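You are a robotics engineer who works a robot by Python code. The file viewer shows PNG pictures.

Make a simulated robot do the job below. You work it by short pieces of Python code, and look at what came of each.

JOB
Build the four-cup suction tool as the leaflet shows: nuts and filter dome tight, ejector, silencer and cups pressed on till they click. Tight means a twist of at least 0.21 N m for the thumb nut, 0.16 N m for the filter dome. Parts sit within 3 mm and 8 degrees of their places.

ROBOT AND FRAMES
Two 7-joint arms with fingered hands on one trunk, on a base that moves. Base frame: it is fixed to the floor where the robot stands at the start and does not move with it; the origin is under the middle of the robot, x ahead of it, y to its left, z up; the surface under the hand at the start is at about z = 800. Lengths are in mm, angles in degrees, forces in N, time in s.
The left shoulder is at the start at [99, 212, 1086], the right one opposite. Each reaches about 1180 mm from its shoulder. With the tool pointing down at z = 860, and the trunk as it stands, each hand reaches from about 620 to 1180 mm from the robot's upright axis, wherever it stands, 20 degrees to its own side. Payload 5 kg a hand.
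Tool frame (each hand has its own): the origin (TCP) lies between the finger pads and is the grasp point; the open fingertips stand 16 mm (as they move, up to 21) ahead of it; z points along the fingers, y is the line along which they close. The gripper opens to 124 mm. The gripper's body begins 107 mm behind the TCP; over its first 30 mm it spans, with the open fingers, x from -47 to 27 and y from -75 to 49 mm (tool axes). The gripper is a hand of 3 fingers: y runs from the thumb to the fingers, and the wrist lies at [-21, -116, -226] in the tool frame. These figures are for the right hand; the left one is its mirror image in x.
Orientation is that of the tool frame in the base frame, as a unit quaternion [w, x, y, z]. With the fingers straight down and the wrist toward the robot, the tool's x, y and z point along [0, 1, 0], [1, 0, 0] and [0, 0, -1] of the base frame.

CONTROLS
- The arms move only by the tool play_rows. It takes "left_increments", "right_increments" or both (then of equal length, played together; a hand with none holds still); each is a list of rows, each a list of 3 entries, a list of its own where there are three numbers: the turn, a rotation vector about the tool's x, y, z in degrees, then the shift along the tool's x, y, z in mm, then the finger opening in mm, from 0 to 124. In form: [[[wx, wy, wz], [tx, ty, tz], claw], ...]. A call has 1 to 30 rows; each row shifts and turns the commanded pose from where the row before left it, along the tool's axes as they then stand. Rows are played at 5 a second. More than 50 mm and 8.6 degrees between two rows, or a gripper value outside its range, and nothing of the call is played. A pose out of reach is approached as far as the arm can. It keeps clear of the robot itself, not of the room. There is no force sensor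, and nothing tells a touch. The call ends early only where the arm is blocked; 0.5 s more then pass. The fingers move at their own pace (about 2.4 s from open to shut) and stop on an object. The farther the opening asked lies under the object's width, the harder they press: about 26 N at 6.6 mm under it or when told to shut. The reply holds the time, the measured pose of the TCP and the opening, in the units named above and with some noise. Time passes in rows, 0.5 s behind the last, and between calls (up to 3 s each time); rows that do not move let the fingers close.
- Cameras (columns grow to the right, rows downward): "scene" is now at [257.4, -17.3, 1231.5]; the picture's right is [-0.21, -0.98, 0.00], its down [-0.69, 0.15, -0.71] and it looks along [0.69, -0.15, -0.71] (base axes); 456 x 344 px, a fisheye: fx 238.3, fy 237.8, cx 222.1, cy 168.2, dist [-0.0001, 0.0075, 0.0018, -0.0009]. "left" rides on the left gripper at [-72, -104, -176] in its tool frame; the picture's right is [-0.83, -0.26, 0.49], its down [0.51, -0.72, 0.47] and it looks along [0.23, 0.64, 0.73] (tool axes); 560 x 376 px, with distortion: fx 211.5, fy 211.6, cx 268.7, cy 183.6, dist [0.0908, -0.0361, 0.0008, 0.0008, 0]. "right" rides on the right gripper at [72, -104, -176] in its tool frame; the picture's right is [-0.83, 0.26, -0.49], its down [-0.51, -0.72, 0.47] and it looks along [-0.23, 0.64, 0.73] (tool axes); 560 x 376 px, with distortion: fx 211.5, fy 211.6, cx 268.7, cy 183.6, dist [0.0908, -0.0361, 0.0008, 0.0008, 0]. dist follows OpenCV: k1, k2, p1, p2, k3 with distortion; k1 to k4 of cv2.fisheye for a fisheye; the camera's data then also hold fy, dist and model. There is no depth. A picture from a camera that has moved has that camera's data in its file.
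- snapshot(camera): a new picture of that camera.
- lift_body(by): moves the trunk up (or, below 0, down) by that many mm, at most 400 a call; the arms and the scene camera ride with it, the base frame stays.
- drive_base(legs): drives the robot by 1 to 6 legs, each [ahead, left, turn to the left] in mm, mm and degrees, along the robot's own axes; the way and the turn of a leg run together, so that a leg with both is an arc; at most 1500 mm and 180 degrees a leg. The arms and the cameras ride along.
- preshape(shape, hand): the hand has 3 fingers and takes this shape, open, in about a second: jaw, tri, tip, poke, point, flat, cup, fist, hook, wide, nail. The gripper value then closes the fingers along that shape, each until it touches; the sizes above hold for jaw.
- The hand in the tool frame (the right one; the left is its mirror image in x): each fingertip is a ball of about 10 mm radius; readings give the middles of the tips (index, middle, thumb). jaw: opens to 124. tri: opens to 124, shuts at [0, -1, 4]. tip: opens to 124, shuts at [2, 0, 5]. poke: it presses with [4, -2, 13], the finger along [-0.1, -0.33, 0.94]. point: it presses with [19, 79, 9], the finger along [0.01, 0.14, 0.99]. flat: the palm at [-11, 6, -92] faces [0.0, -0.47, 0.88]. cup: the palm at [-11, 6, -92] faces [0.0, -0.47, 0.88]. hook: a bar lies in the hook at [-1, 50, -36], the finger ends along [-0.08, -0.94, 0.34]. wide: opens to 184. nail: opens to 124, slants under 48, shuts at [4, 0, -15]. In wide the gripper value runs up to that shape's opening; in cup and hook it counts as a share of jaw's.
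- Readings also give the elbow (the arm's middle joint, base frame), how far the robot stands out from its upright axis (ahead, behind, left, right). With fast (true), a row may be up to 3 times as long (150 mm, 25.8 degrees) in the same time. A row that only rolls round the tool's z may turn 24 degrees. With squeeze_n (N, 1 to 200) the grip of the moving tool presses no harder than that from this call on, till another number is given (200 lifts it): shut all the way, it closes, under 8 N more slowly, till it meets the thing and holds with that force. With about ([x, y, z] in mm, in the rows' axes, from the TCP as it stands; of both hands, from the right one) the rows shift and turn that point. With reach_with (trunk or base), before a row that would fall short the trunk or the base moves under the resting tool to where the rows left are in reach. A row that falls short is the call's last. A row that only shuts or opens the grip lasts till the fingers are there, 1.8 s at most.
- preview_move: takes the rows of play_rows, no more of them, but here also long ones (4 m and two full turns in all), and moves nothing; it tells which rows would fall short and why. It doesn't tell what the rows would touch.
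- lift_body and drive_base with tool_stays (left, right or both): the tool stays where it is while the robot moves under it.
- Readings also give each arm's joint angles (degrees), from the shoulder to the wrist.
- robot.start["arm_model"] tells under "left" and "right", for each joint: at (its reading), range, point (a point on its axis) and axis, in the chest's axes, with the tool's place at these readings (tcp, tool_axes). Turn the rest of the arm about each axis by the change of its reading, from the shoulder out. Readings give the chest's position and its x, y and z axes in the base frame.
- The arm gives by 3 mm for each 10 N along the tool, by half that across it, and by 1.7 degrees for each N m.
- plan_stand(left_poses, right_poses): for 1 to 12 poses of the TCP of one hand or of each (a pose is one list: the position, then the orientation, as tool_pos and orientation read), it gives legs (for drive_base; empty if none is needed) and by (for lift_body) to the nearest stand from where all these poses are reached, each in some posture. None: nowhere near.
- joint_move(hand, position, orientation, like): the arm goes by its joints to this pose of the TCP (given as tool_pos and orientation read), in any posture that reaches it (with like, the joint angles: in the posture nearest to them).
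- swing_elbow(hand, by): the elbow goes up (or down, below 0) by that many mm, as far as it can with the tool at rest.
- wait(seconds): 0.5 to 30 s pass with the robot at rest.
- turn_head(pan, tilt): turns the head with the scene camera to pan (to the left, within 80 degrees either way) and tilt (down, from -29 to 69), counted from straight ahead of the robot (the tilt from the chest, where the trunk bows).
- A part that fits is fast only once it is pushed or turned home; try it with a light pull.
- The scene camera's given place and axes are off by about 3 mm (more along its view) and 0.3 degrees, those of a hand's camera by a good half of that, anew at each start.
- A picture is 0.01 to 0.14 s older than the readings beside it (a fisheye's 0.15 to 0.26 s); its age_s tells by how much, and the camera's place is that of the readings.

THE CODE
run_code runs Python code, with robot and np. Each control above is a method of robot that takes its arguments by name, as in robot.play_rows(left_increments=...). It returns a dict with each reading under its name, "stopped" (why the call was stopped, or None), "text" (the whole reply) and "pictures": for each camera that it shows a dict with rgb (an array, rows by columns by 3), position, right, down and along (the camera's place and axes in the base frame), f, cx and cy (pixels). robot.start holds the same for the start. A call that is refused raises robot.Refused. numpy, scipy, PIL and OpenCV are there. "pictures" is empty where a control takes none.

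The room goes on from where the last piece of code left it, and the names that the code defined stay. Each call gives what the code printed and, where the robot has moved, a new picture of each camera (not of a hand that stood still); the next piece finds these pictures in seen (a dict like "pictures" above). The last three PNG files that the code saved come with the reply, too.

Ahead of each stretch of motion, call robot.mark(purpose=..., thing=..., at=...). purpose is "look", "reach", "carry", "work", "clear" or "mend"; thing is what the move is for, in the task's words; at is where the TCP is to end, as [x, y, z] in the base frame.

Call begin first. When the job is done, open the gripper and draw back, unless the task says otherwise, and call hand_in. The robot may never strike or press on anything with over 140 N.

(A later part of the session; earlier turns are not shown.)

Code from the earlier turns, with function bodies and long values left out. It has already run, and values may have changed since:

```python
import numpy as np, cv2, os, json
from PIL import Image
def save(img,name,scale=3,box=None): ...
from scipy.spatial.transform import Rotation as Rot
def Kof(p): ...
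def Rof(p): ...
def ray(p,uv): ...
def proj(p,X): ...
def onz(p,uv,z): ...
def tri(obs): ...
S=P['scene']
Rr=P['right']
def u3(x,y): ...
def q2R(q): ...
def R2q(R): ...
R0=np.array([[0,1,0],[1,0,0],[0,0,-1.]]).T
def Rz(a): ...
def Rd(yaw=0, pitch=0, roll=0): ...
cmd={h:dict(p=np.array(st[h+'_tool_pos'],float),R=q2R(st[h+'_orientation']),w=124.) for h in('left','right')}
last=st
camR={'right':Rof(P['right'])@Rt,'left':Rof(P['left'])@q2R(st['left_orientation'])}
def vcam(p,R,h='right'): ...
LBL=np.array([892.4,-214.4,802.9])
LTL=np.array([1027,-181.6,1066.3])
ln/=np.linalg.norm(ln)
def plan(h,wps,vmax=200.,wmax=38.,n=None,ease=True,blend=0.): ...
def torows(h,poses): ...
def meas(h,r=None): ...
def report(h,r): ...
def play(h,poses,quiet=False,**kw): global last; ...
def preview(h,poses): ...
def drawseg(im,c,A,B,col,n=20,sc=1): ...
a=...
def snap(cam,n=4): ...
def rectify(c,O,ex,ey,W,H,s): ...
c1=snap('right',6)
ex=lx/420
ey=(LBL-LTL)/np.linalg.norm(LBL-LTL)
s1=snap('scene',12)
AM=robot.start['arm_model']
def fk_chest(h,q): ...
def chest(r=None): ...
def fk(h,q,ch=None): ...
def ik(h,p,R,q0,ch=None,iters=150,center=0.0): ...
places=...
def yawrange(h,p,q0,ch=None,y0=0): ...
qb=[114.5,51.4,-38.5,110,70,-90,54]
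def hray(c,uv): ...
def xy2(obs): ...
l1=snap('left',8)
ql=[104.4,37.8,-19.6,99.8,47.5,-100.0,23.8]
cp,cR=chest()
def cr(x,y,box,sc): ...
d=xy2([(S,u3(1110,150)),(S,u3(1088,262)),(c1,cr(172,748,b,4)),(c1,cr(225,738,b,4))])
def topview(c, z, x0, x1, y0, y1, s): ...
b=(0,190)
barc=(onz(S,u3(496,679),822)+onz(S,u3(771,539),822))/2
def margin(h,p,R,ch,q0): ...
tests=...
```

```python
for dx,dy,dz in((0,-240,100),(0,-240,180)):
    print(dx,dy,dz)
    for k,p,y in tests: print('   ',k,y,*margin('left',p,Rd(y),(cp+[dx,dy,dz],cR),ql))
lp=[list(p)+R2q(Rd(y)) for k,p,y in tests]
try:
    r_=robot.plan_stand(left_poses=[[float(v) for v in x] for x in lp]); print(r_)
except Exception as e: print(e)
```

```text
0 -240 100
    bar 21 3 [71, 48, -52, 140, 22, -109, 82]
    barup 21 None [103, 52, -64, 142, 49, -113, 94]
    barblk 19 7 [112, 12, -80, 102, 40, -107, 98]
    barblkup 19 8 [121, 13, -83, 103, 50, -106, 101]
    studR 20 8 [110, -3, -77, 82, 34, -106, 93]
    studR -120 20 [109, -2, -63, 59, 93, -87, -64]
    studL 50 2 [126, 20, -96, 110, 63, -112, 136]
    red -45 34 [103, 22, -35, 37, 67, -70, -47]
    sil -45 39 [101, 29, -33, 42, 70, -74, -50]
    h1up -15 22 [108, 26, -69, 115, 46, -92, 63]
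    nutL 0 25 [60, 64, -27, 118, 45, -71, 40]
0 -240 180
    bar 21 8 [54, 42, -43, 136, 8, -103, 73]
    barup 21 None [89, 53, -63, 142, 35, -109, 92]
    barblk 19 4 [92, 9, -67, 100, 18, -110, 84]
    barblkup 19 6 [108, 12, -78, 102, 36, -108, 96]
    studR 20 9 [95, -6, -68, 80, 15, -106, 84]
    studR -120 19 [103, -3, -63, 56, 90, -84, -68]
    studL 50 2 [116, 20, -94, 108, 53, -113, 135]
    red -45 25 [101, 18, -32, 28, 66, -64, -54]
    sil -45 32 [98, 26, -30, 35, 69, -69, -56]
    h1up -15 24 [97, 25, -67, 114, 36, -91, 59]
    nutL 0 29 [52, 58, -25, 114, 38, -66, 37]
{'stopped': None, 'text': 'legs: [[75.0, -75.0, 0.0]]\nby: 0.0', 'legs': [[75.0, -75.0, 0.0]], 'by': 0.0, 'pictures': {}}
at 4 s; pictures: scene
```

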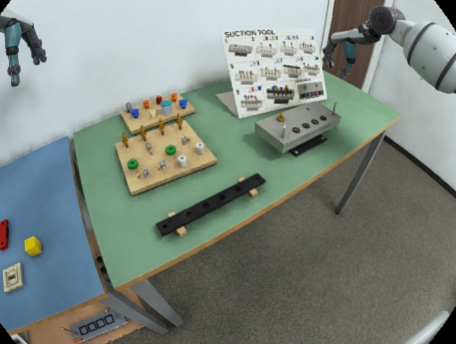

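```python
B0=np.array([735.8,-376.5,868.]);eu=np.array([.338,-.941,0]);ev=np.array([.941,.338,0]);ez=np.array([0,0,1.])
def Bp(u,v,z=0): return B0+u*eu+v*ev+z*ez
keys=np.array([Bp(u,v,z) for u,v in[(-117,0),(117,0),(-62,0),(62,0),(-62,60),(62,60)] for z in(0,85)])
handpoly=np.array([[238,250],[255,215],[265,165],[305,120],[345,112],[560,160],[560,376],[480,376],[360,260],[300,297],[245,290]],np.float32)
hpts=np.array([[8,36,5],[-16,36,5],[0,-37,3],[8,70,-35],[-16,70,-35],[0,-55,-50],[0,40,-107],[0,-60,-110],[72,-104,-176],[-21,-116,-226]],float)
hrad=np.array([12,12,12,14,14,14,30,30,25,55.])
chN=(cp+[-20,-240,0],cR)
rng=np.random.default_rng(1);res=[]
qnow=np.array(last['right_joint angles']);stud=Bp(117,0)
N=300000
PP=rng.uniform([600,-850,850],[950,-500,1100],(N,3));AA=rng.uniform([-20,0,-60],[100,90,60],(N,3))
RRs=(Rot.from_euler('z',AA[:,0:1],degrees=True)*Rot.from_matrix(R0)*Rot.from_euler('x',-AA[:,1:2],degrees=True)*Rot.from_euler('y',AA[:,2:3],degrees=True)).as_matrix()
X=PP[:,None]+np.einsum('nij,kj->nki',RRs,hpts)
dS=np.linalg.norm(X[...,:2]-stud[:2],axis=2)-hrad
need=np.interp(X[...,2]+hrad,[900,1000,1060,1300],[110,115,185,190])
uu=(X-B0)@eu
ok=(dS>need).all(1)&((X[...,2]-hrad)>835).all(1)&(uu>117).all(1)
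ll=(X-LBL)@ex; ok&=((((X-LBL)@ln-hrad)>35)|(ll-hrad>455)).all(1)
C=X[:,8];cc=np.einsum('ij,nkj->nki',camR['right'],np.einsum('nji,nkj->nki',RRs,keys[None]-C[:,None]))
ok&=(cc[...,2]>50).all(1)&(np.abs(cc[...,0]/cc[...,2])<1.15).all(1)&(np.abs(cc[...,1]/cc[...,2])<.8).all(1)
for i in np.where(ok)[0]:
    c=vcam(PP[i],RRs[i]);uv=proj(c,keys)
    if max(cv2.pointPolygonTest(handpoly,(float(u),float(v)),False) for u,v in uv)>0: continue
    d=Bp(0,20,30)-c['position'];az=np.degrees(np.arctan2(d[1],d[0]));el=np.degrees(np.arcsin(-d[2]/np.linalg.norm(d)))
    res.append((np.linalg.norm(d),az,el,PP[i],AA[i]))
res.sort(key=lambda x:x[0]);print(len(res))
k=0
for x in res:
    if not(12<x[2]<38 and x[1]<92): continue
    mA=margin('right',x[3],Rd(*x[4]),chN,qnow);mB=margin('right',x[3],Rd(*x[4]),chN,qb)
    print(np.round(x[:3]),x[3],x[4],mA,mB);k+=1
    if k>30: break
```

```text
34751
[361.  84.  14.] [ 858.2 -595.2  872.3] [45.5 29.8 17.9] (None, [131, 76, -97, 100, -88, 15, -170]) (42, [83, 44, -18, 71, 105, -73, -43])
[369.  90.  19.] [ 871.4 -579.2  894.9] [35.2 25.4 36.8] (None, [54, 23, 18, 78, -99, 94, -170]) (36, [88, 39, -18, 63, 106, -79, -30])
[386.  52.  27.] [ 653.5 -609.5  886.6] [10.5  3.3 25.1] (14, [95, 85, -58, 115, -82, 46, -158]) (29, [69, 83, -29, 115, 95, -50, 23])
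[387.  77.  16.] [ 822.8 -613.2  902.8] [20.8 30.7 39.3] (None, [42, 45, 13, 91, -93, 59, -170]) (51, [71, 46, -7, 82, 106, -64, -21])
[393.  45.  19.] [ 666.1 -599.5  898.6] [ 7.  25.2 25.7] (21, [90, 92, -62, 122, -99, 15, -149]) (21, [61, 93, -35, 122, 81, -14, 32])
[394.  89.  22.] [ 853.5 -596.8  911.3] [38.5 21.8 35.2] (None, [55, 32, 15, 77, -94, 91, -170]) (32, [90, 42, -21, 63, 107, -83, -29])
[394.  77.  14.] [ 834.1 -617.3  922.9] [21.7 40.4 38.8] (None, [36, 42, 16, 93, -95, 54, -170]) (50, [70, 41, -1, 80, 109, -64, -30])
[394.  75.  20.] [ 796.4 -620.4  899.3] [17.  19.5 41.4] (None, [54, 41, 12, 89, -94, 74, -170]) (51, [70, 52, -12, 86, 105, -64, -7])
[394.  76.  19.] [ 794.  -632.1  881.9] [33.6 19.3 25.3] (None, [40, 61, 9, 92, -92, 61, -170]) (45, [77, 54, -20, 82, 105, -70, -23])
[395.  92.  22.] [ 850.2 -608.2  891.5] [51.1 15.3 26.4] (None, [56, 27, 19, 73, -98, 108, -170]) (24, [98, 42, -31, 57, 106, -90, -39])
[396.  80.  28.] [ 774.2 -633.8  895.8] [27.   0.8 33. ] (None, [64, 42, 7, 83, -97, 97, -170]) (36, [88, 57, -32, 81, 103, -79, -4])
[396.  59.  21.] [ 686.7 -605.7  878.2] [-4.9  3.  50.7] (14, [85, 86, -57, 111, -62, 26, -157]) (33, [48, 81, -15, 111, 108, -33, 29])
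[397.  87.  16.] [ 848.7 -615.5  880. ] [22.8 20.4 46.9] (None, [59, 23, 20, 75, -99, 94, -170]) (39, [81, 42, -13, 67, 107, -75, -18])
[398.  60.  16.] [ 721.1 -637.1  868.7] [20.2 22.3 23.8] (None, [34, 71, 3, 106, -88, 41, -170]) (40, [55, 72, -14, 104, 106, -43, -11])
[398.  87.  16.] [ 854.  -629.5  869.3] [44.8 22.6 23.2] (None, [35, 65, 10, 85, -93, 54, -170]) (34, [89, 44, -23, 63, 105, -81, -41])
[398.  62.  25.] [ 709.5 -644.3  892. ] [19.3  7.8 22.5] (None, [53, 57, 6, 103, -96, 76, -170]) (41, [72, 73, -26, 103, 99, -58, 3])
[398.  70.  22.] [ 759.3 -641.5  889.8] [31.5 14.3 21. ] (None, [43, 62, 9, 96, -93, 66, -170]) (48, [76, 62, -23, 91, 103, -66, -16])
[398.  90.  18.] [ 861.1 -614.8  887.3] [38.3 21.  33.6] (None, [48, 43, 12, 78, -92, 79, -170]) (32, [90, 42, -21, 60, 106, -83, -32])
[399.  86.  16.] [ 854.8 -603.3  910.5] [13.  22.8 59.5] (None, [65, 17, 23, 75, -100, 91, -170]) (43, [77, 39, -5, 70, 108, -71, -11])
[400.  48.  22.] [ 622.8 -623.6  862.3] [ 7.1  3.3 25. ] (17, [93, 91, -61, 119, -85, 40, -155]) (24, [66, 91, -35, 119, 96, -39, 25])
[401.  40.  14.] [ 645.3 -606.4  889. ] [27.5 27.  -1.6] (14, [88, 94, -60, 127, -115, 20, -157]) (16, [66, 95, -39, 127, 63, -18, 26])
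[402.  54.  16.] [ 670.5 -606.9  861.6] [ 8.5 16.9 37.9] (None, [40, 56, 10, 112, -88, 56, -170]) (32, [45, 84, -17, 112, 121, -26, -3])
[403.  42.  20.] [ 615.4 -565.4  879.9] [ 0.7 12.7 39. ] (18, [90, 94, -65, 126, -87, 18, -144]) (18, [62, 96, -39, 126, 95, -15, 35])
[404.  79.  19.] [ 807.4 -639.9  882.7] [37.2 19.4 24.7] (None, [36, 72, 1, 89, -81, 50, -170]) (40, [81, 52, -21, 77, 106, -74, -28])
[404.  91.  16.] [ 883.1 -586.5  946.7] [32.4 41.4 47.2] (None, [57, 6, 29, 75, -97, 100, -170]) (30, [89, 32, -5, 54, 112, -84, -38])
[404.  60.  19.] [ 674.6 -613.2  863.9] [ 8.1  5.7 43.7] (5, [47, 70, -6, 106, -74, 51, -167]) (37, [49, 73, -10, 106, 110, -48, 12])
[404.  56.  16.] [ 723.2 -630.4  909.4] [12.4 34.1 28.8] (None, [33, 68, 8, 110, -93, 30, -170]) (35, [42, 68, 1, 109, 105, -33, -10])
[405.  42.  13.] [ 638.2 -585.2  870. ] [-16.5  20.3  52.7] (None, [165, 99, -145, 127, -162, 9, -71]) (9, [108, 95, -93, 127, -31, -10, 162])
[406.  78.  12.] [ 819.4 -637.8  877.9] [54.7 30.   6. ] (None, [168, 71, -145, 110, -99, 6, -170]) (42, [78, 50, -16, 77, 108, -73, -51])
[406.  68.  20.] [ 748.  -636.3  887. ] [25.5 18.3 28.9] (None, [43, 57, 10, 97, -92, 64, -170]) (51, [67, 61, -15, 93, 106, -62, -13])
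[407.  48.  27.] [ 618.  -609.4  894.7] [ 6.8  0.1 27.6] (20, [95, 90, -59, 119, -81, 46, -152]) (24, [68, 90, -31, 119, 99, -46, 28])
at 4 s; pictures: none, as the robot has not moved
```

```python
def resol(c,X):
    J=np.stack([(proj(c,X+d*.5)-proj(c,X-d*.5)) for d in np.eye(3)],-1)
    return np.linalg.svd(J,compute_uv=False)
def evalpose(p,a):
    R=Rd(*a);X=p+hpts@R.T
    dS=np.linalg.norm(X[:,:2]-stud[:2],axis=1)-hrad
    if (dS<np.interp(X[:,2]+hrad,[900,1000,1060,1300],[110,115,185,190])).any() or (X[:,2]-hrad).min()<840 or ((X-B0)@eu).min()<117: return None
    c=vcam(p,R);cc=(keys-c['position'])@Rof(c).T
    if cc[:,2].min()<50 or (np.hypot(cc[:,0],cc[:,1])/cc[:,2]).max()>1.35: return None
    uv=proj(c,keys)
    if uv.min()<14 or uv[:,1].max()>362: return None
    if max(cv2.pointPolygonTest(handpoly,(float(u),float(v)),True) for u,v in uv)>-4: return None
    d=Bp(0,20,30)-c['position'];az=np.degrees(np.arctan2(d[1],d[0]));el=np.degrees(np.arcsin(-d[2]/np.linalg.norm(d)))
    if not(18<el<32) or az<50: return None
    return resol(c,keys)[:,1].mean(),az,el,np.linalg.norm(d)
x=np.array([653.5,-609.5,886.6,10.5,3.3,25.1]);bs=evalpose(x[:3],x[3:]);print(bs);bs=bs or (0,)
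qq=np.array([95,85,-58,115,-82,46,-158.])
for it in range(2500):
    y=x+rng.normal(size=6)*[8,8,8,2.5,2.5,2.5]*rng.choice([.4,1,2]);e=evalpose(y[:3],y[3:])
    if e and e[0]>bs[0]:
        m,q=margin('right',y[:3],Rd(*y[3:]),chN,qq)
        if m and m>=10: x,bs,qq=y,e,q
print(x,bs,qq)
c=vcam(x[:3],Rd(*x[3:]));im=c1['rgb'].copy()//2
for i in range(0,12,2): drawseg(im,c,keys[i],keys[i+1],(255,255,0))
cs=[Bp(-132,-22),Bp(132,-22),Bp(132,90),Bp(-132,90)]
for i in range(4): drawseg(im,c,cs[i],cs[(i+1)%4],(0,255,255))
print(c['position'],np.round(resol(c,keys)[::2],2).tolist());save(im,'v.png',2)
park=x.copy()
```

```text
(np.float64(0.699096854820759), np.float64(51.61678895142302), np.float64(26.678012433447105), np.float64(386.0812761445513))
[ 659.  -613.3  877.9   14.3  -17.8   32. ] (np.float64(0.7919482371976744), np.float64(65.62730436774106), np.float64(31.472072405403875), np.float64(367.54134649851056)) [90, 73, -46, 101, -76, 75, -156]
[ 625.3 -655.3 1089.9] [[0.95, 0.67], [0.79, 0.72], [0.91, 0.68], [0.81, 0.71], [0.85, 0.63], [0.79, 0.66]]
at 4 s; pictures: v.png
```

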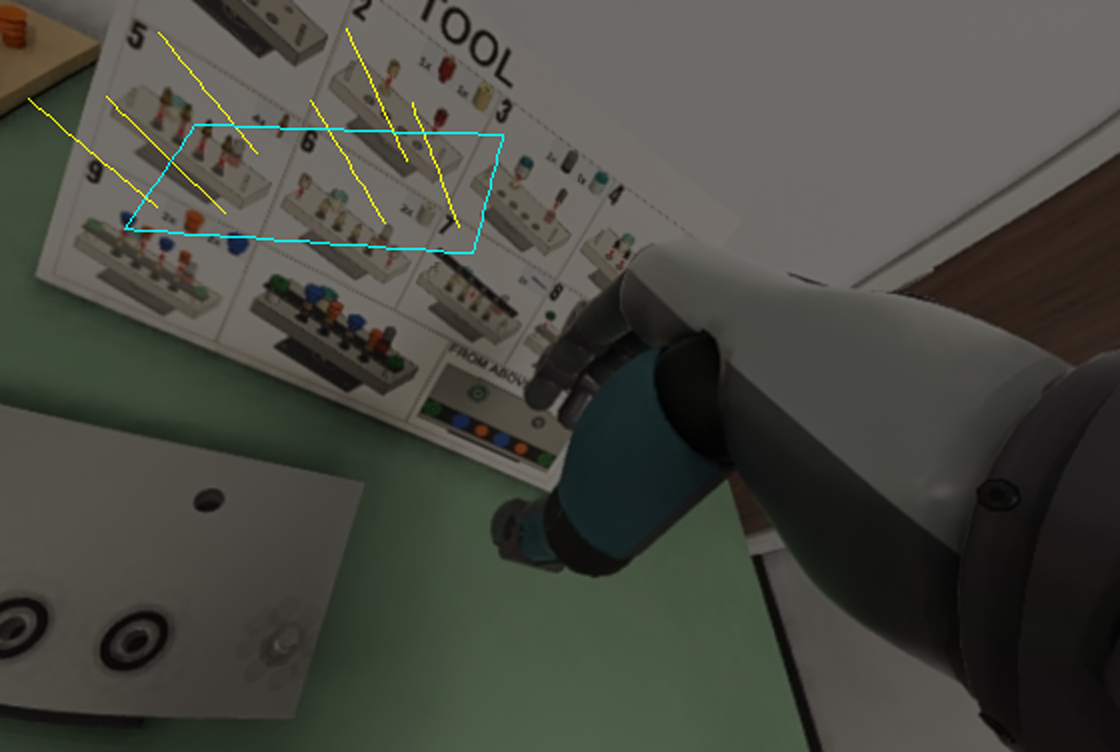

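```python
z0=[[[0,0,0],[0,0,0],52]]
print(robot.preview_move(right_increments=z0)['text'])
p_,R_=meas('right');print(p_+np.array(last['right_fingertips'])@R_.T)
robot.mark(purpose='reach',thing='ejector (stand from which the parts and the block are in reach)',at=[775,94,1114])
r=robot.drive_base(legs=[[-20,-240,0]]);last=r
print(r['text'])
```

```text
every row is in reach
right fingertips at the last pose, as now bent (base frame): [[908.0, -523.0, 986.0], [911.0, -546.0, 986.0], [837.0, -540.0, 981.0]]
[[ 906.  -523.7  984.3]
 [ 909.1 -547.   984.9]
 [ 834.3 -541.   979.3]]
time: 7.2
left_tool_pos: [771.6, 100.3, 1113.7]
left_orientation: [0.0, 0.703, 0.711, 0.001]
left_width: 123.7
left_shape: jaw
left_fingertips: [[-8.8, 70.9, 4.0], [16.4, 71.5, 4.6], [-0.1, -72.6, 1.6]]
left_joint angles: [104.8, 37.8, -19.6, 99.7, 47.6, -115.3, 23.8]
left_elbow: [446.0, 258.3, 974.0]
right_tool_pos: [856.1, -767.1, 985.9]
right_orientation: [0.032, 0.656, 0.754, 0.035]
right_width: 52.5
right_shape: jaw
right_fingertips: [[7.9, 36.2, 4.8], [-15.6, 36.3, 4.2], [0.1, -37.2, 2.7]]
right_joint angles: [133.0, 68.3, -85.1, 81.9, -94.2, 59.2, -172.7]
right_elbow: [296.2, -880.0, 1112.3]
trunk travel left (down, up): [-272.0, 291.0]
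robot x, y, heading: [-16.6, -241.4, 0.6]
stands out: [949.0, 298.0, 588.0, 718.0]
chest position: [64.6, -239.3, 1095.0]
chest axes: [[0.806, 0.0085, -0.5918], [-0.0104, 0.9999, 0.0002], [0.5918, 0.006, 0.8061]]
head pan, tilt: [-12.3, 44.9]
at 7 s; pictures: scene, right, left
```

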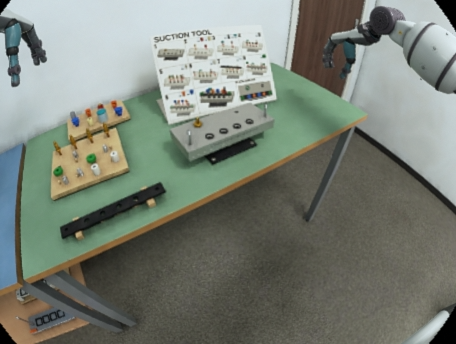

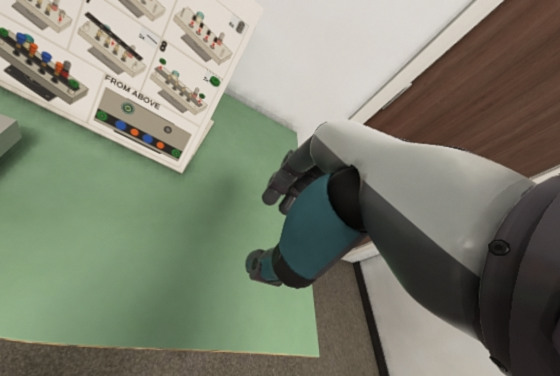

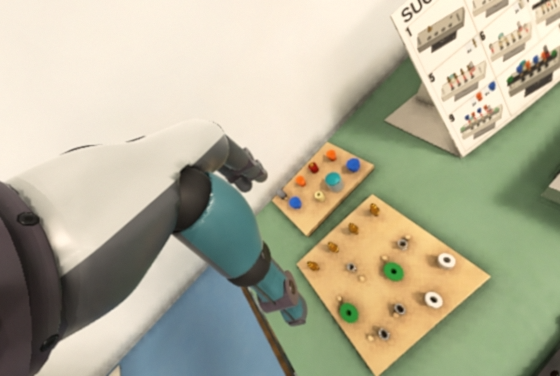

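```python
def snap(cam,n=4):
    rs=[robot.snapshot(camera=cam) for i in range(n)]
    ps=[r['pictures'][cam] for r in rs]
    c=dict(ps[-1]); c['rgb']=np.mean([p['rgb'].astype(float) for p in ps],axis=0).round().astype(np.uint8)
    for k in('position','right','down','along'): c[k]=np.mean([p[k] for p in ps],axis=0)
    U,_,V=np.linalg.svd(Rof(c)); c['right'],c['down'],c['along']=U@V
    c['sd']=np.std([p['position'] for p in ps],axis=0); c['cam']=cam; c['keys']=list(rs[0].keys())
    if 'left_tool_pos' in rs[0]:
        c['tool']={h:(np.mean([r[h+'_tool_pos'] for r in rs],axis=0),Rot.from_matrix([q2R(r[h+'_orientation']) for r in rs]).mean().as_matrix()) for h in('left','right')}
        c['last']=rs[-1]
    return c
c2=snap('right',8);l2=snap('left',8);s2=snap('scene',10)
print(c2['keys'],np.round(c2['sd'],2).tolist(),np.round(l2['sd'],2).tolist())
for c,h in((c2,'right'),(l2,'left')):
    if 'tool' in c: p_,R_=c['tool'][h]
    else: p_,R_=meas(h)
    print(h,np.round(R_.T@(c['position']-p_),2).tolist(),np.round(Rof(c)@R_,4).tolist())
Image.fromarray(rectify(c2,LTL+205*ex+15*ey,ex,ey,225,290,4.5)).save('leaf3.png')
save(l2['rgb'],'b.png',5,(260,130,500,376))
print(robot.preview_move(right_increments=z0)['text']);p_,R_=meas('right');print(p_+np.array(last['right_fingertips'])@R_.T)
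```

```text
['stopped', 'text', 'taken', 'pictures'] [0.0, 0.0, 0.0] [0.0, 0.0, 0.0]
right [70.66, -105.21, -174.41] [[-0.8293, 0.2634, -0.4929], [-0.5087, -0.7208, 0.4708], [-0.2312, 0.6412, 0.7317]]
left [-72.07, -104.37, -176.35] [[-0.8306, -0.2628, 0.4909], [0.5071, -0.7212, 0.4718], [0.2301, 0.6409, 0.7324]]
every row is in reach
right fingertips at the last pose, as now bent (base frame): [[891.0, -754.0, 984.0], [894.0, -777.0, 984.0], [820.0, -772.0, 979.0]]
[[ 891.1 -754.2  984.5]
 [ 894.4 -777.5  985.2]
 [ 819.7 -772.1  979.7]]
at 7 s; pictures: scene, leaf3.png, b.png
```

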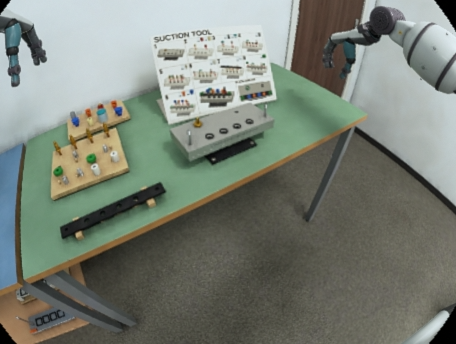

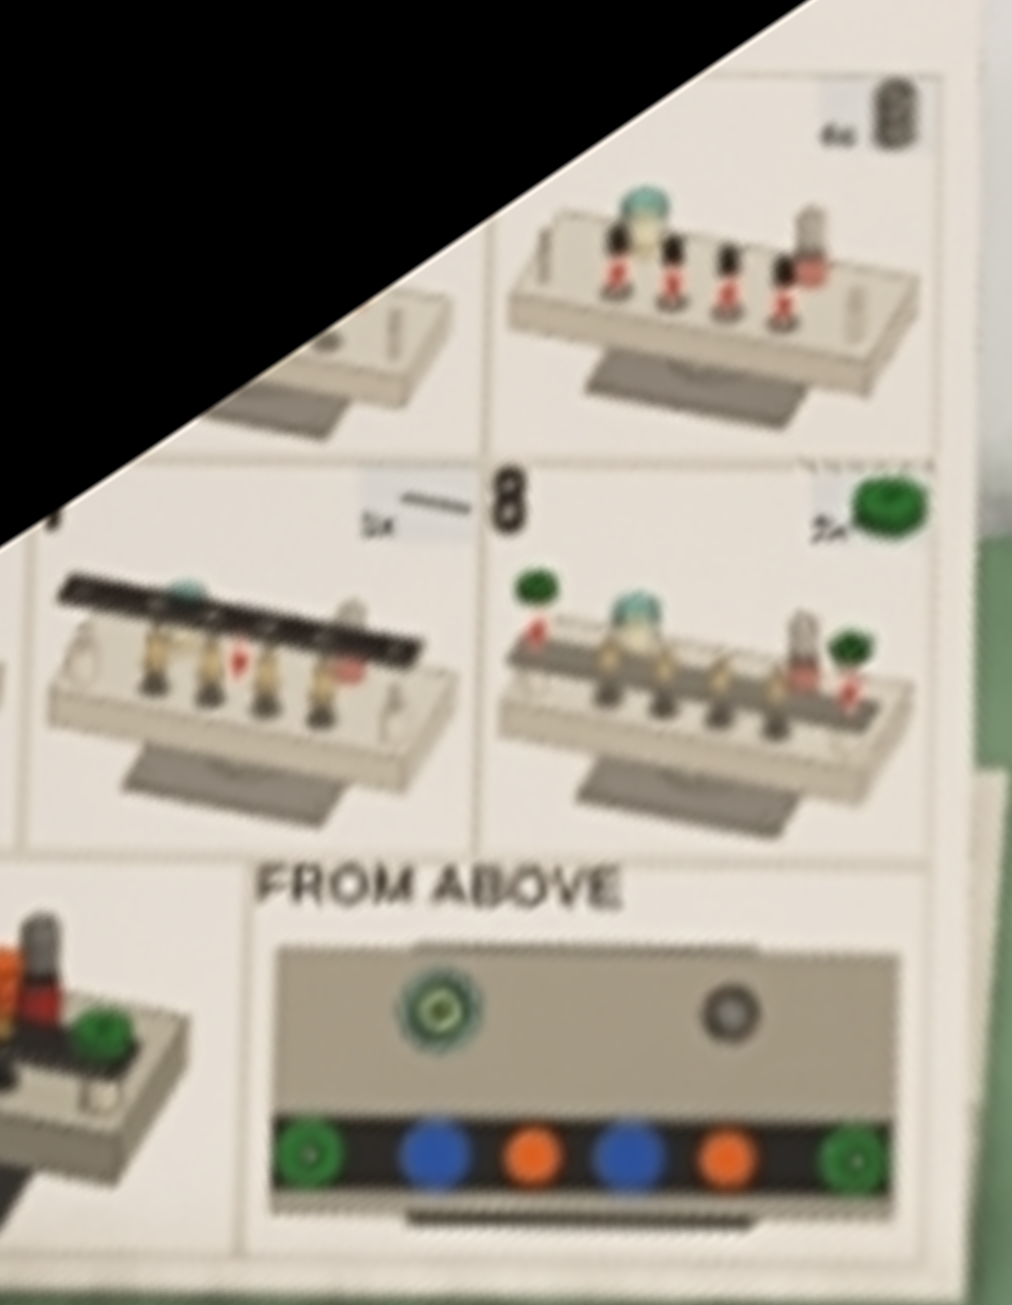

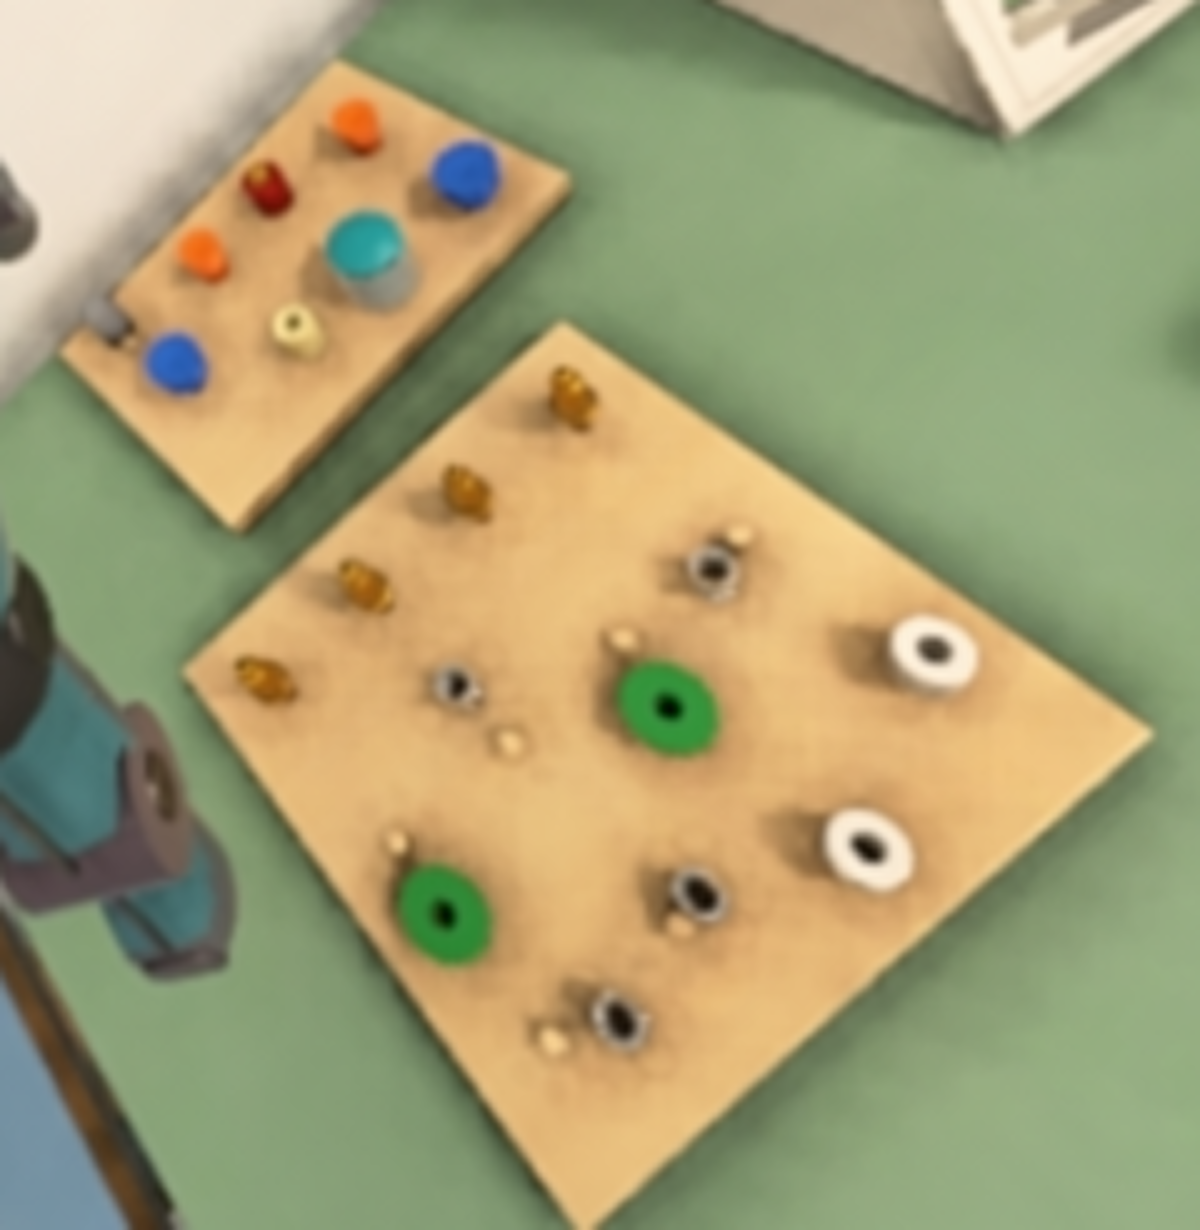

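```python
for h in('left','right'):
    c=r['pictures'].get(h)
    if c is not None:
        p_,R_=meas(h,r);print(h,np.round(R_.T@(c['position']-p_),2).tolist(),c['position'])
    c=seen.get(h)
    if c is not None: print('seen',c['position'])
print(c2['position'],l2['position'],s2['position'],r['pictures']['scene']['position'])
a=robot.snapshot(camera='left');b_=robot.snapshot(camera='left');print(a['text'],a['taken'])
print(np.std(a['pictures']['left']['rgb'].astype(float)-b_['pictures']['left']['rgb']))
print(open('now.json').read()[:1500]);print(os.listdir('pics')[:10])
```

```text
seen [ 667.8   26.8 1289.8]
seen [ 726.2 -713.5 1149.4]
Traceback (most recent call last):
  File "code18", line 8, in <module>
    print(c2['position'],l2['position'],s2['position'],r['pictures']['scene']['position'])
                                                       ~~~~~~~~~~~~~^^^^^^^^^
KeyError: 'scene'
at 7 s; pictures: none, as the robot has not moved
```

```python
print(c2['position'],l2['position'],s2['position'],seen['scene']['position'] if 'scene' in seen else None)
a=robot.snapshot(camera='left');b_=robot.snapshot(camera='left');print(a['text'],a['taken'],a['pictures']['left']['position'])
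print(np.std(a['pictures']['left']['rgb'].astype(float)-b_['pictures']['left']['rgb']))
print(robot.preview_move(left_increments=[[[0,0,0],[0,0,0],124]])['text']);p_,R_=meas('left');print(p_+np.array(last['left_fingertips'])@R_.T)
```

```text
[ 726.2 -713.5 1149.4] [ 667.8   26.8 1289.8] [ 239.4 -255.  1228.6] [ 239.4 -255.  1228.6]
taken  [ 667.8   26.8 1289.8]
4.782214780964669
every row is in reach
left fingertips at the last pose, as now bent (base frame): [[843.0, 93.0, 1109.0], [843.0, 118.0, 1108.0], [700.0, 100.0, 1111.0]]
[[ 842.6   92.3 1109.8]
 [ 842.9  117.5 1109.2]
 [ 699.    99.4 1112. ]]
at 7 s; pictures: scene
```

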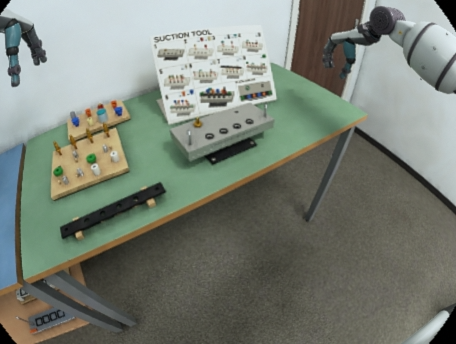

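```python
save(c2['rgb'],'a.png',4,(270,0,560,376))
save(s2['rgb'],'c.png',4,(200,0,456,260))
def crop(c,X,r=40,sc=6):
    uv=proj(c,np.array(X,float));u,v=int(round(uv[0])),int(round(uv[1]))
    M=np.array([[sc,0,sc*(r-u)+(sc-1)/2],[0,sc,sc*(r-v)+(sc-1)/2]],float)
    im=cv2.warpAffine(c['rgb'],M,(2*r*sc,2*r*sc),flags=cv2.INTER_CUBIC)
    return im,M
def circ(C,r,n=48,ax=None):
    t=np.linspace(0,2*np.pi,n+1);a=np.array([1.,0,0]);b=np.array([0,1.,0])
    if ax is not None:
        a=np.cross(b,ax);a/=np.linalg.norm(a);b=np.cross(ax,a)
    return np.array(C)+r*(np.cos(t)[:,None]*a+np.sin(t)[:,None]*b)
def draw(im,M,c,X,col=(255,255,255),dots=True):
    uv=proj(c,X)@M[:,:2].T+M[:,2]
    if dots:
        for u,v in uv.reshape(-1,2): cv2.circle(im,(int(u*8),int(v*8)),8,col,-1,cv2.LINE_AA,3)
    else: cv2.polylines(im,[(uv*8).astype(np.int32)],False,col,1,cv2.LINE_AA,3)
```

```text
at 7 s; pictures: a.png, c.png
```

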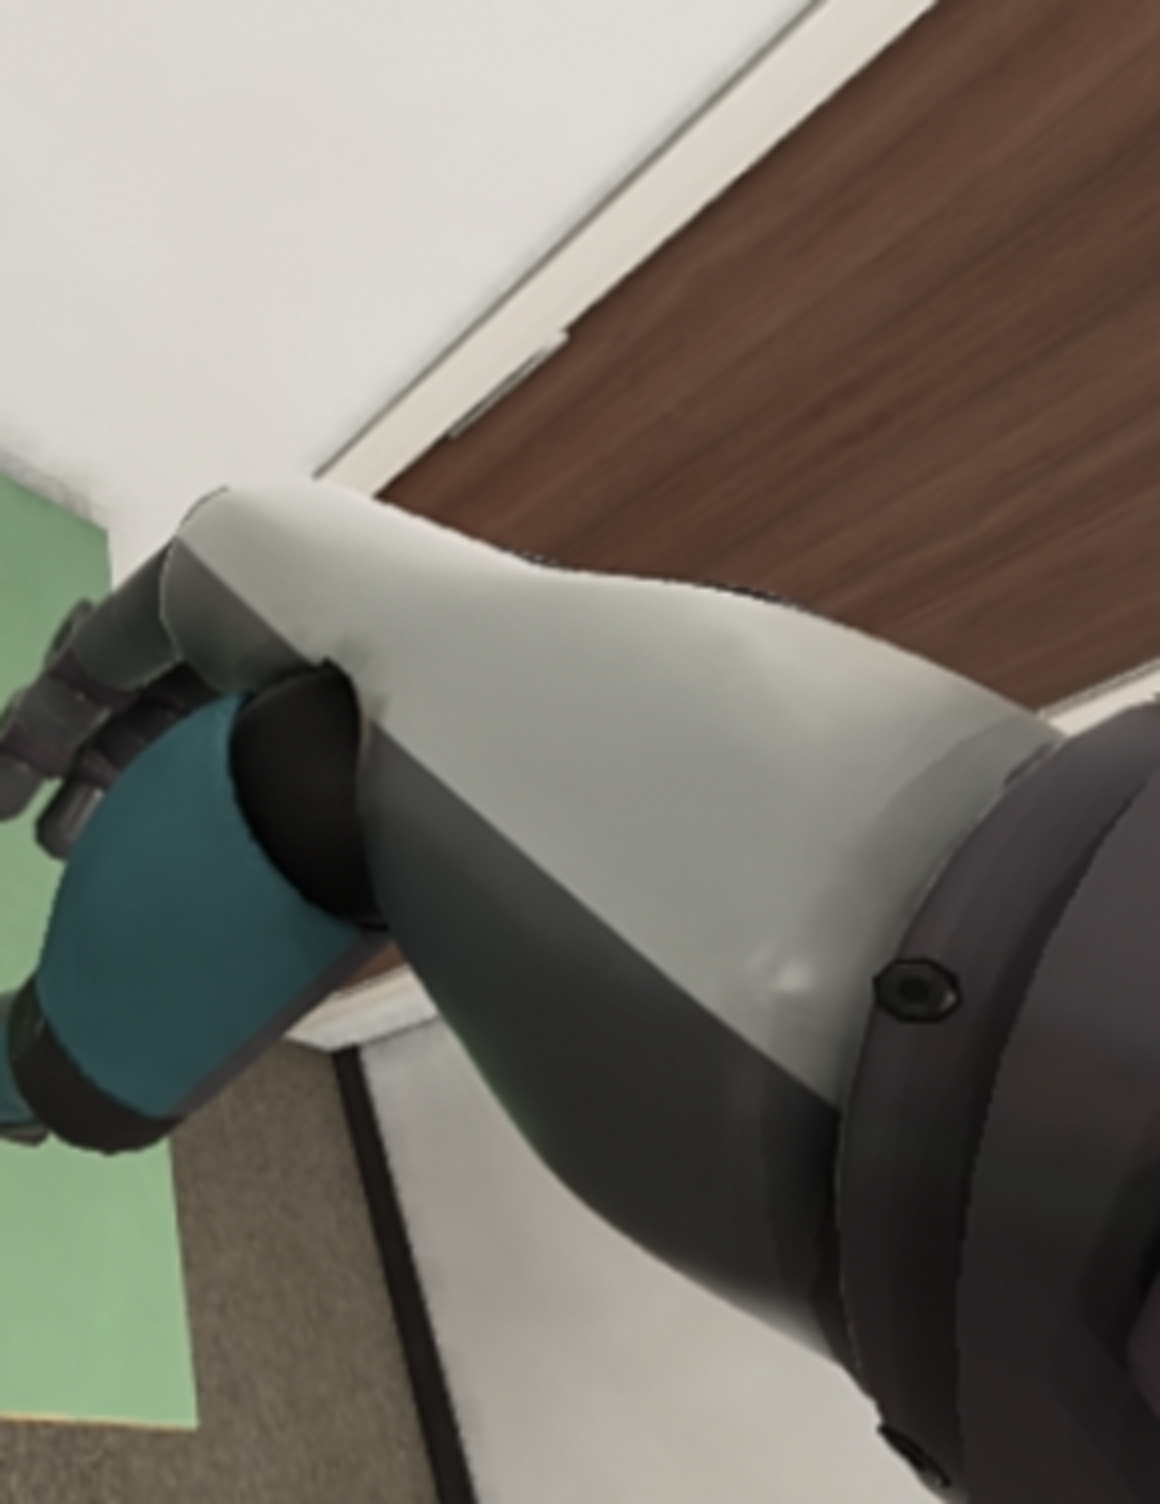

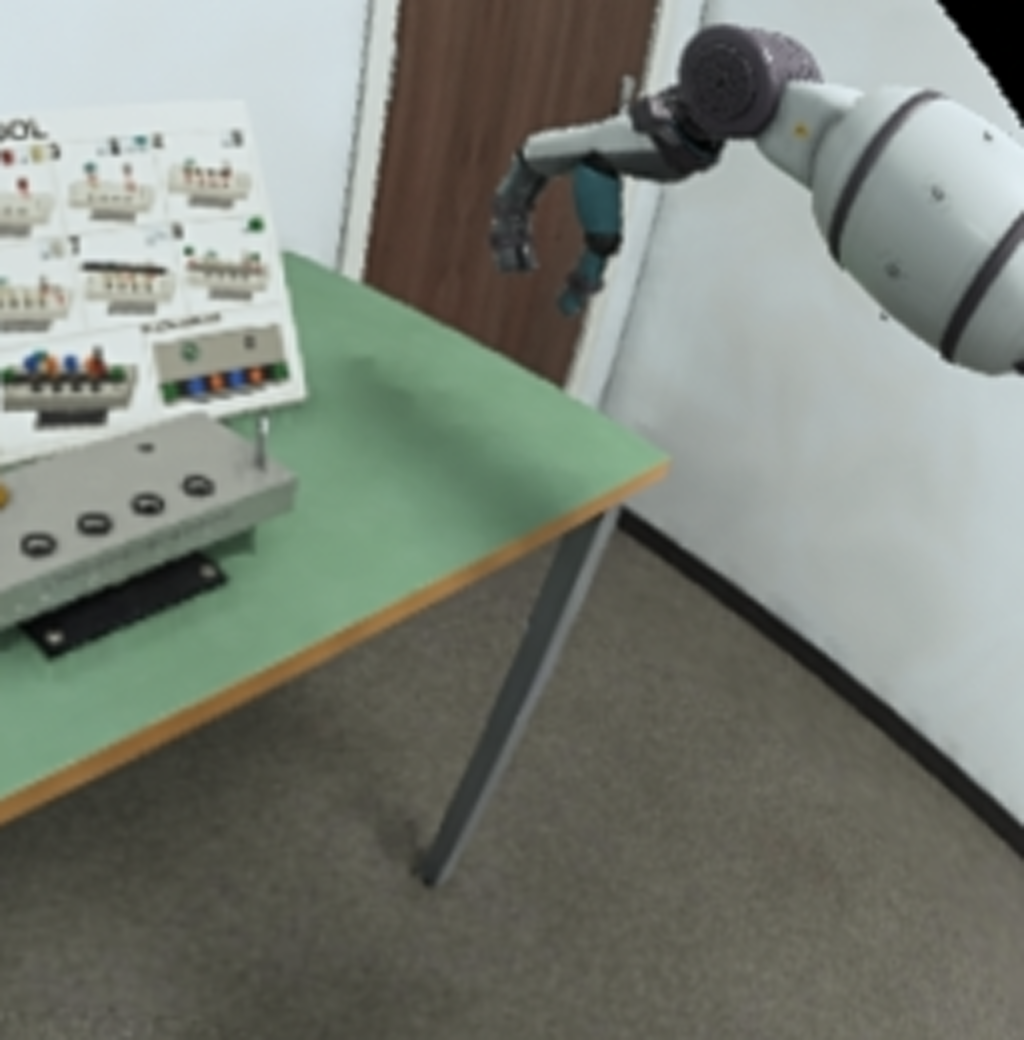

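```python
b=(270,0);nn=np.array([.933,.361])
X=onz(c2,cr(332,1052,b,4),0);print('corner floor',X,X[:2]@nn)
d=xy2([(S,u3(1000,10)),(c1,cr(895,5,(330,80),4)),(c2,cr(935,3,b,4)),(c2,cr(385,492,b,4)),(s2,cr(400,5,(200,0),4)),(s2,cr(365,275,(200,0),4))]);print('doorL',d,d@nn)
d=xy2([(c2,cr(815,3,b,4)),(c2,cr(318,472,b,4)),(s2,cr(371,5,(200,0),4)),(s2,cr(339,265,(200,0),4))]);print('frame outer',d,d@nn)
bl1=(330,70);bs1=(105,85);bl2=(260,130)
O={ # l1(6x), s1(10x), l2(5x), Rr(3x)
'ej':[(453,283),(541,115),(257,172),(516,274)],
'filt':[(568,465),(478,255),(293,322),(431,312)],
'dome':[(696,335),(611,178),(365,243),(498,325)],
'orL':[(370,390),(412,160),(198,249),(452,254)],
'orR':[(606,197),(690,92),(353,119),(574,313)],
'blL':[(363,531),(298,252),(174,360),(364,252)],
'blR':[(834,232),(781,158),(466,170),(570,365)],
'sil':[(208,480),(236,184),(100,310),(372,199)],
'pl1':[(668,888),(180,474),(246,664),(151,312)],
'pl2':[(833,742),(367,408),(346,568),(268,351)],
'pl3':[(999,594),(553,345),(452,473),(374,385)],
'pl4':[(1165,443),(734,290),(563,375),(465,416)],
'sp_a':[(1013,902),(432,590),(456,683),(240,435)],
'sp_b':[None,(788,528),(713,567),(401,513)],
'sp_c':[None,(572,765),(700,893),(191,556)],
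'sp_d':[None,(408,858),(620,1018),(72,548)],
'nutL':[None,(276,778),(444,914),(70,466)],
'nutR':[None,(659,637),(668,707),(304,520)],
'spc1':[None,(770,732),(868,847),(279,599)],
'spc2':[None,(949,598),(934,651),(412,589)],
'pg_a':[(1117,977),(455,668),(510,742),(226,470)],
'pg_b':[None,(828,535),(740,535),(433,522)],
'pg_c':[None,(538,815),(680,926),(164,563)],
'pg_d':[None,(330,898),(552,1040),(33,537)],
'pg_nL':[(945,1128),None,(397,843),(104,440)],
'pg_nR':[(1281,824),None,(623,638),(335,501)],
'smallFR':[(975,243),(905,243),(571,180),(596,418)],
'smallFL':[(492,752),(277,470),(237,523),(276,318)],
'bigBR':[(1030,428),(800,350),(562,321),(514,437)],
'bigFR':[None,(1118,742),(1154,733),(432,675)],
}
T={}
for k,v in O.items():
    obs=[]
    for c,bx,sc,uv in zip((l1,s1,l2,Rr),(bl1,bs1,bl2,(0,0)),(6,10,5,3),v):
        if uv: obs.append((c,cr(*uv,bx,sc)))
    T[k],e=tri(obs);print(k,T[k],e)
```

```text
corner floor [ 1842.  -1853.9     0. ] 1049.3359420876288
doorL [1506.6 -950.2] 1062.6558713976196
frame outer [1489.7 -894.9] 1066.833968482759
ej [1033.6   42.7  849. ] [0.37, 0.32, 0.77, 0.61]
filt [945.8  63.2 844. ] [0.28, 0.41, 0.74, 0.62]
dome [956.2  16.7 860.1] [0.3, 0.49, 0.75, 0.22]
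orL [1010.5   87.7  848.9] [0.06, 0.42, 0.31, 0.66]
orR [1033.3  -11.6  848.4] [0.08, 0.39, 0.55, 0.42]
blL [957.5 123.6 849.2] [0.22, 0.49, 0.59, 0.49]
blR [972.7 -39.4 848.9] [0.34, 0.35, 0.62, 0.18]
sil [1006.7  150.2  853.6] [0.61, 0.29, 1.02, 0.42]
pl1 [803.7 140.2 871.5] [0.6, 0.45, 1.02, 1.23]
pl2 [820.1  87.4 871.8] [0.78, 0.46, 0.62, 0.92]
pl3 [836.4  34.4 872.2] [0.59, 0.44, 0.14, 0.59]
pl4 [852.  -18.6 872.5] [0.85, 0.51, 0.47, 0.63]
sp_a [776.7  74.3 838.3] [0.76, 0.42, 0.73, 1.06]
sp_b [778.8 -24.1 839. ] [0.31, 0.91, 0.67]
sp_c [695.5  37.3 839.3] [0.38, 0.86, 0.63]
sp_d [673.6  78.4 837.6] [0.55, 1.23, 0.72]
nutL [713.4 115.6 834.6] [0.24, 0.82, 0.8]
nutR [745.7  14.1 834.7] [0.16, 0.58, 0.49]
spc1 [692.8 -11.9 842.8] [0.26, 0.62, 0.44]
spc2 [732.4 -61.8 843.8] [0.23, 0.54, 0.57]
pg_a [754.7  68.1 828.7] [1.09, 1.01, 0.7, 0.22]
pg_b [789.1 -37.9 827. ] [1.36, 1.66, 0.59]
pg_c [689.7  48.  829.6] [0.35, 1.02, 1.03]
pg_d [673.9 101.1 827.4] [0.4, 0.85, 0.98]
pg_nL [738.5 120.7 829.1] [0.72, 0.5, 1.17]
pg_nR [771.5  13.4 826.6] [0.34, 0.8, 1.0]
smallFR [961.3 -77.9 818. ] [0.67, 0.53, 0.74, 0.35]
smallFL [880.6 133.4 817.5] [0.63, 0.37, 0.76, 1.13]
bigBR [896.4 -37.2 820.4] [0.37, 0.57, 0.62, 0.54]
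bigFR [697.5 -99.3 817.7] [0.49, 0.46, 0.5]
at 7 s; pictures: none, as the robot has not moved
```

```python
def sync(h):
    p,R=meas(h);cmd[h].update(p=p,R=R)
sync('left');sync('right');cmd['right']['w']=50.
def play2(pl,pr,**kw):
    global last
    r=robot.play_rows(left_increments=torows('left',pl),right_increments=torows('right',pr),**kw);last=r
    for h,ch in(('left',pl),('right',pr)):
        cmd[h].update(p=np.array(ch[-1][0],float),R=ch[-1][1],w=ch[-1][2]);report(h,r)
    if r['stopped'] or 'out of reach' in r['text']: print(r['text'])
    return r
def tcp_for(xy,z,yaw,off=(4,1)):
    R=Rd(yaw);p=np.array([xy[0],xy[1],z],float)-R@np.array([off[0],off[1],0.]);return p
hov=tcp_for(T['ej'],897,-15,(-14,12));print(hov)
pl=plan('left',[(hov+[-40,0,40],Rd(-13),55),(hov,Rd(-15),46)],vmax=210,blend=.2)
pr=plan('right',[((690,-650,925),Rd(13,-13,25),50),(park[:3],Rd(*park[3:]),50)],n=len(pl),blend=.2)
print(len(pl));a=preview('left',pl);b_=preview('right',pr);print(a);print(b_)
if 'every row is in reach' in a and 'every row is in reach' in b_:
    robot.mark(purpose='reach',thing='ejector',at=hov.round().tolist())
    r=play2(pl,pr)
    for h in('left','right'):
        c=r['pictures'].get(h)
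        if c is not None:
            p_,R_=meas(h,r);print(h,np.round(R_.T@(c['position']-p_),2).tolist(),c['position'])
```

```text
[1025.7   59.3  897. ]
11
every row is in reach
left fingertips at the last pose, as now bent (base frame): [[1092.0, 33.0, 892.0], [1098.0, 57.0, 891.0], [956.0, 78.0, 895.0]]
every row is in reach
right fingertips at the last pose, as now bent (base frame): [[690.0, -596.0, 866.0], [691.0, -616.0, 855.0], [624.0, -621.0, 886.0]]
t=9.9 left pos [1022.8   60.6  895.2] err [-2.9  1.3 -1.8] roterr [0.11, 0.23, 0.14] w 45.5 stop None J [108.1, 25.8, -37.2, 54.3, 49.9, -76.0, -3.5]
t=9.9 right pos [ 657.9 -613.8  876.7] err [-1.1 -0.5 -1.2] roterr [0.22, 0.07, 0.13] w 50.7 stop None J [121.6, 78.0, -84.6, 101.8, -67.7, 65.3, -159.8]
at 10 s; pictures: scene, right, left
```

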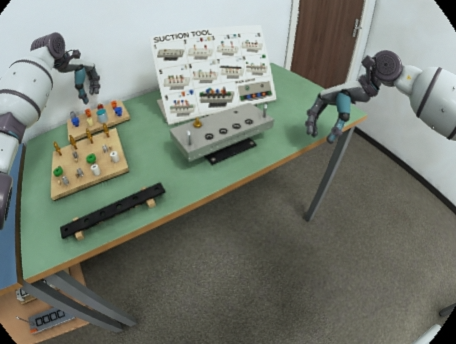

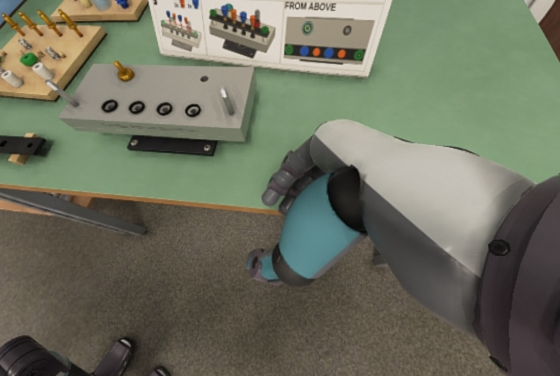

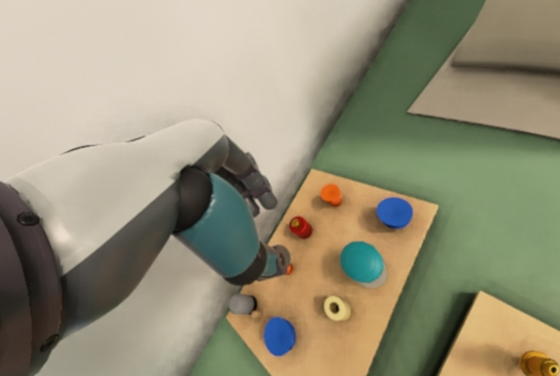

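```python
print(r['text'])
l3=snap('left',8);c3=snap('right',12);s3=snap('scene',8)
r=robot.wait(seconds=0.5);last=r;report('left',r);report('right',r);print(r['chest position'],r['robot x, y, heading'])
l3b=snap('left',1);c3b=snap('right',1)
for h,c,cb in(('left',l3,l3b),('right',c3,c3b)):
    p_,R_=meas(h,r);print(h,np.round(R_.T@(c['position']-p_),2).tolist(),np.round(R_.T@(cb['position']-p_),2).tolist(),np.round(Rof(cb)@R_,4).tolist())
save(l3['rgb'],'a.png',6,(215,150,445,376))
save(c3['rgb'],'b.png',7,(35,40,265,170))
```

```text
time: 9.9
left_tool_pos: [1022.8, 60.6, 895.2]
left_orientation: [-0.002, 0.793, 0.61, -0.001]
left_width: 45.5
left_shape: jaw
left_fingertips: [[-7.9, 30.5, 5.3], [14.9, 32.3, 5.8], [0.7, -31.8, 2.6]]
left_joint angles: [108.1, 25.8, -37.2, 54.3, 49.9, -76.0, -3.5]
left_elbow: [502.8, 166.5, 973.6]
right_tool_pos: [657.9, -613.8, 876.7]
right_orientation: [-0.308, 0.615, 0.724, 0.05]
right_width: 50.7
right_shape: jaw
right_fingertips: [[7.5, 33.7, 4.8], [-14.9, 35.0, 5.0], [-0.6, -36.2, 2.5]]
right_joint angles: [121.6, 78.0, -84.6, 101.8, -67.7, 65.3, -159.8]
right_elbow: [218.3, -909.8, 1076.8]
left joints allow a turn about the tool's z of: [40.0, -100.0]
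right joints allow a turn about the tool's z of: [160.0, -10.0]
trunk travel left (down, up): [-272.0, 291.0]
robot x, y, heading: [-16.6, -241.5, 0.6]
stands out: [1128.0, 297.0, 490.0, 749.0]
chest position: [64.5, -239.2, 1096.1]
chest axes: [[0.8062, 0.0085, -0.5916], [-0.0105, 0.9999, 0.0], [0.5915, 0.0062, 0.8063]]
head pan, tilt: [-12.3, 44.9]
t=10.4 left pos [1022.7   60.6  895.4] err [-3.   1.3 -1.6] roterr [0.18, 0.14, 0.21] w 45.8 stop None J [108.0, 25.8, -37.2, 54.5, 49.8, -75.9, -3.4]
t=10.4 right pos [ 658.  -613.9  876.9] err [-1.  -0.6 -1. ] roterr [0.22, 0.07, 0.13] w 50.7 stop None J [121.6, 78.0, -84.6, 101.8, -67.7, 65.3, -159.8]
[64.4, -239.2, 1096.1] [-16.6, -241.5, 0.6]
left [-73.02, -103.62, -176.05] [-72.94, -104.89, -176.95] [[-0.8311, -0.2607, 0.4913], [0.506, -0.7211, 0.4733], [0.2308, 0.642, 0.7312]]
right [71.95, -105.91, -174.88] [71.97, -106.08, -175.04] [[-0.8289, 0.2626, -0.4939], [-0.5082, -0.7225, 0.4688], [-0.2338, 0.6396, 0.7323]]
at 10 s; pictures: scene, a.png, b.png
```

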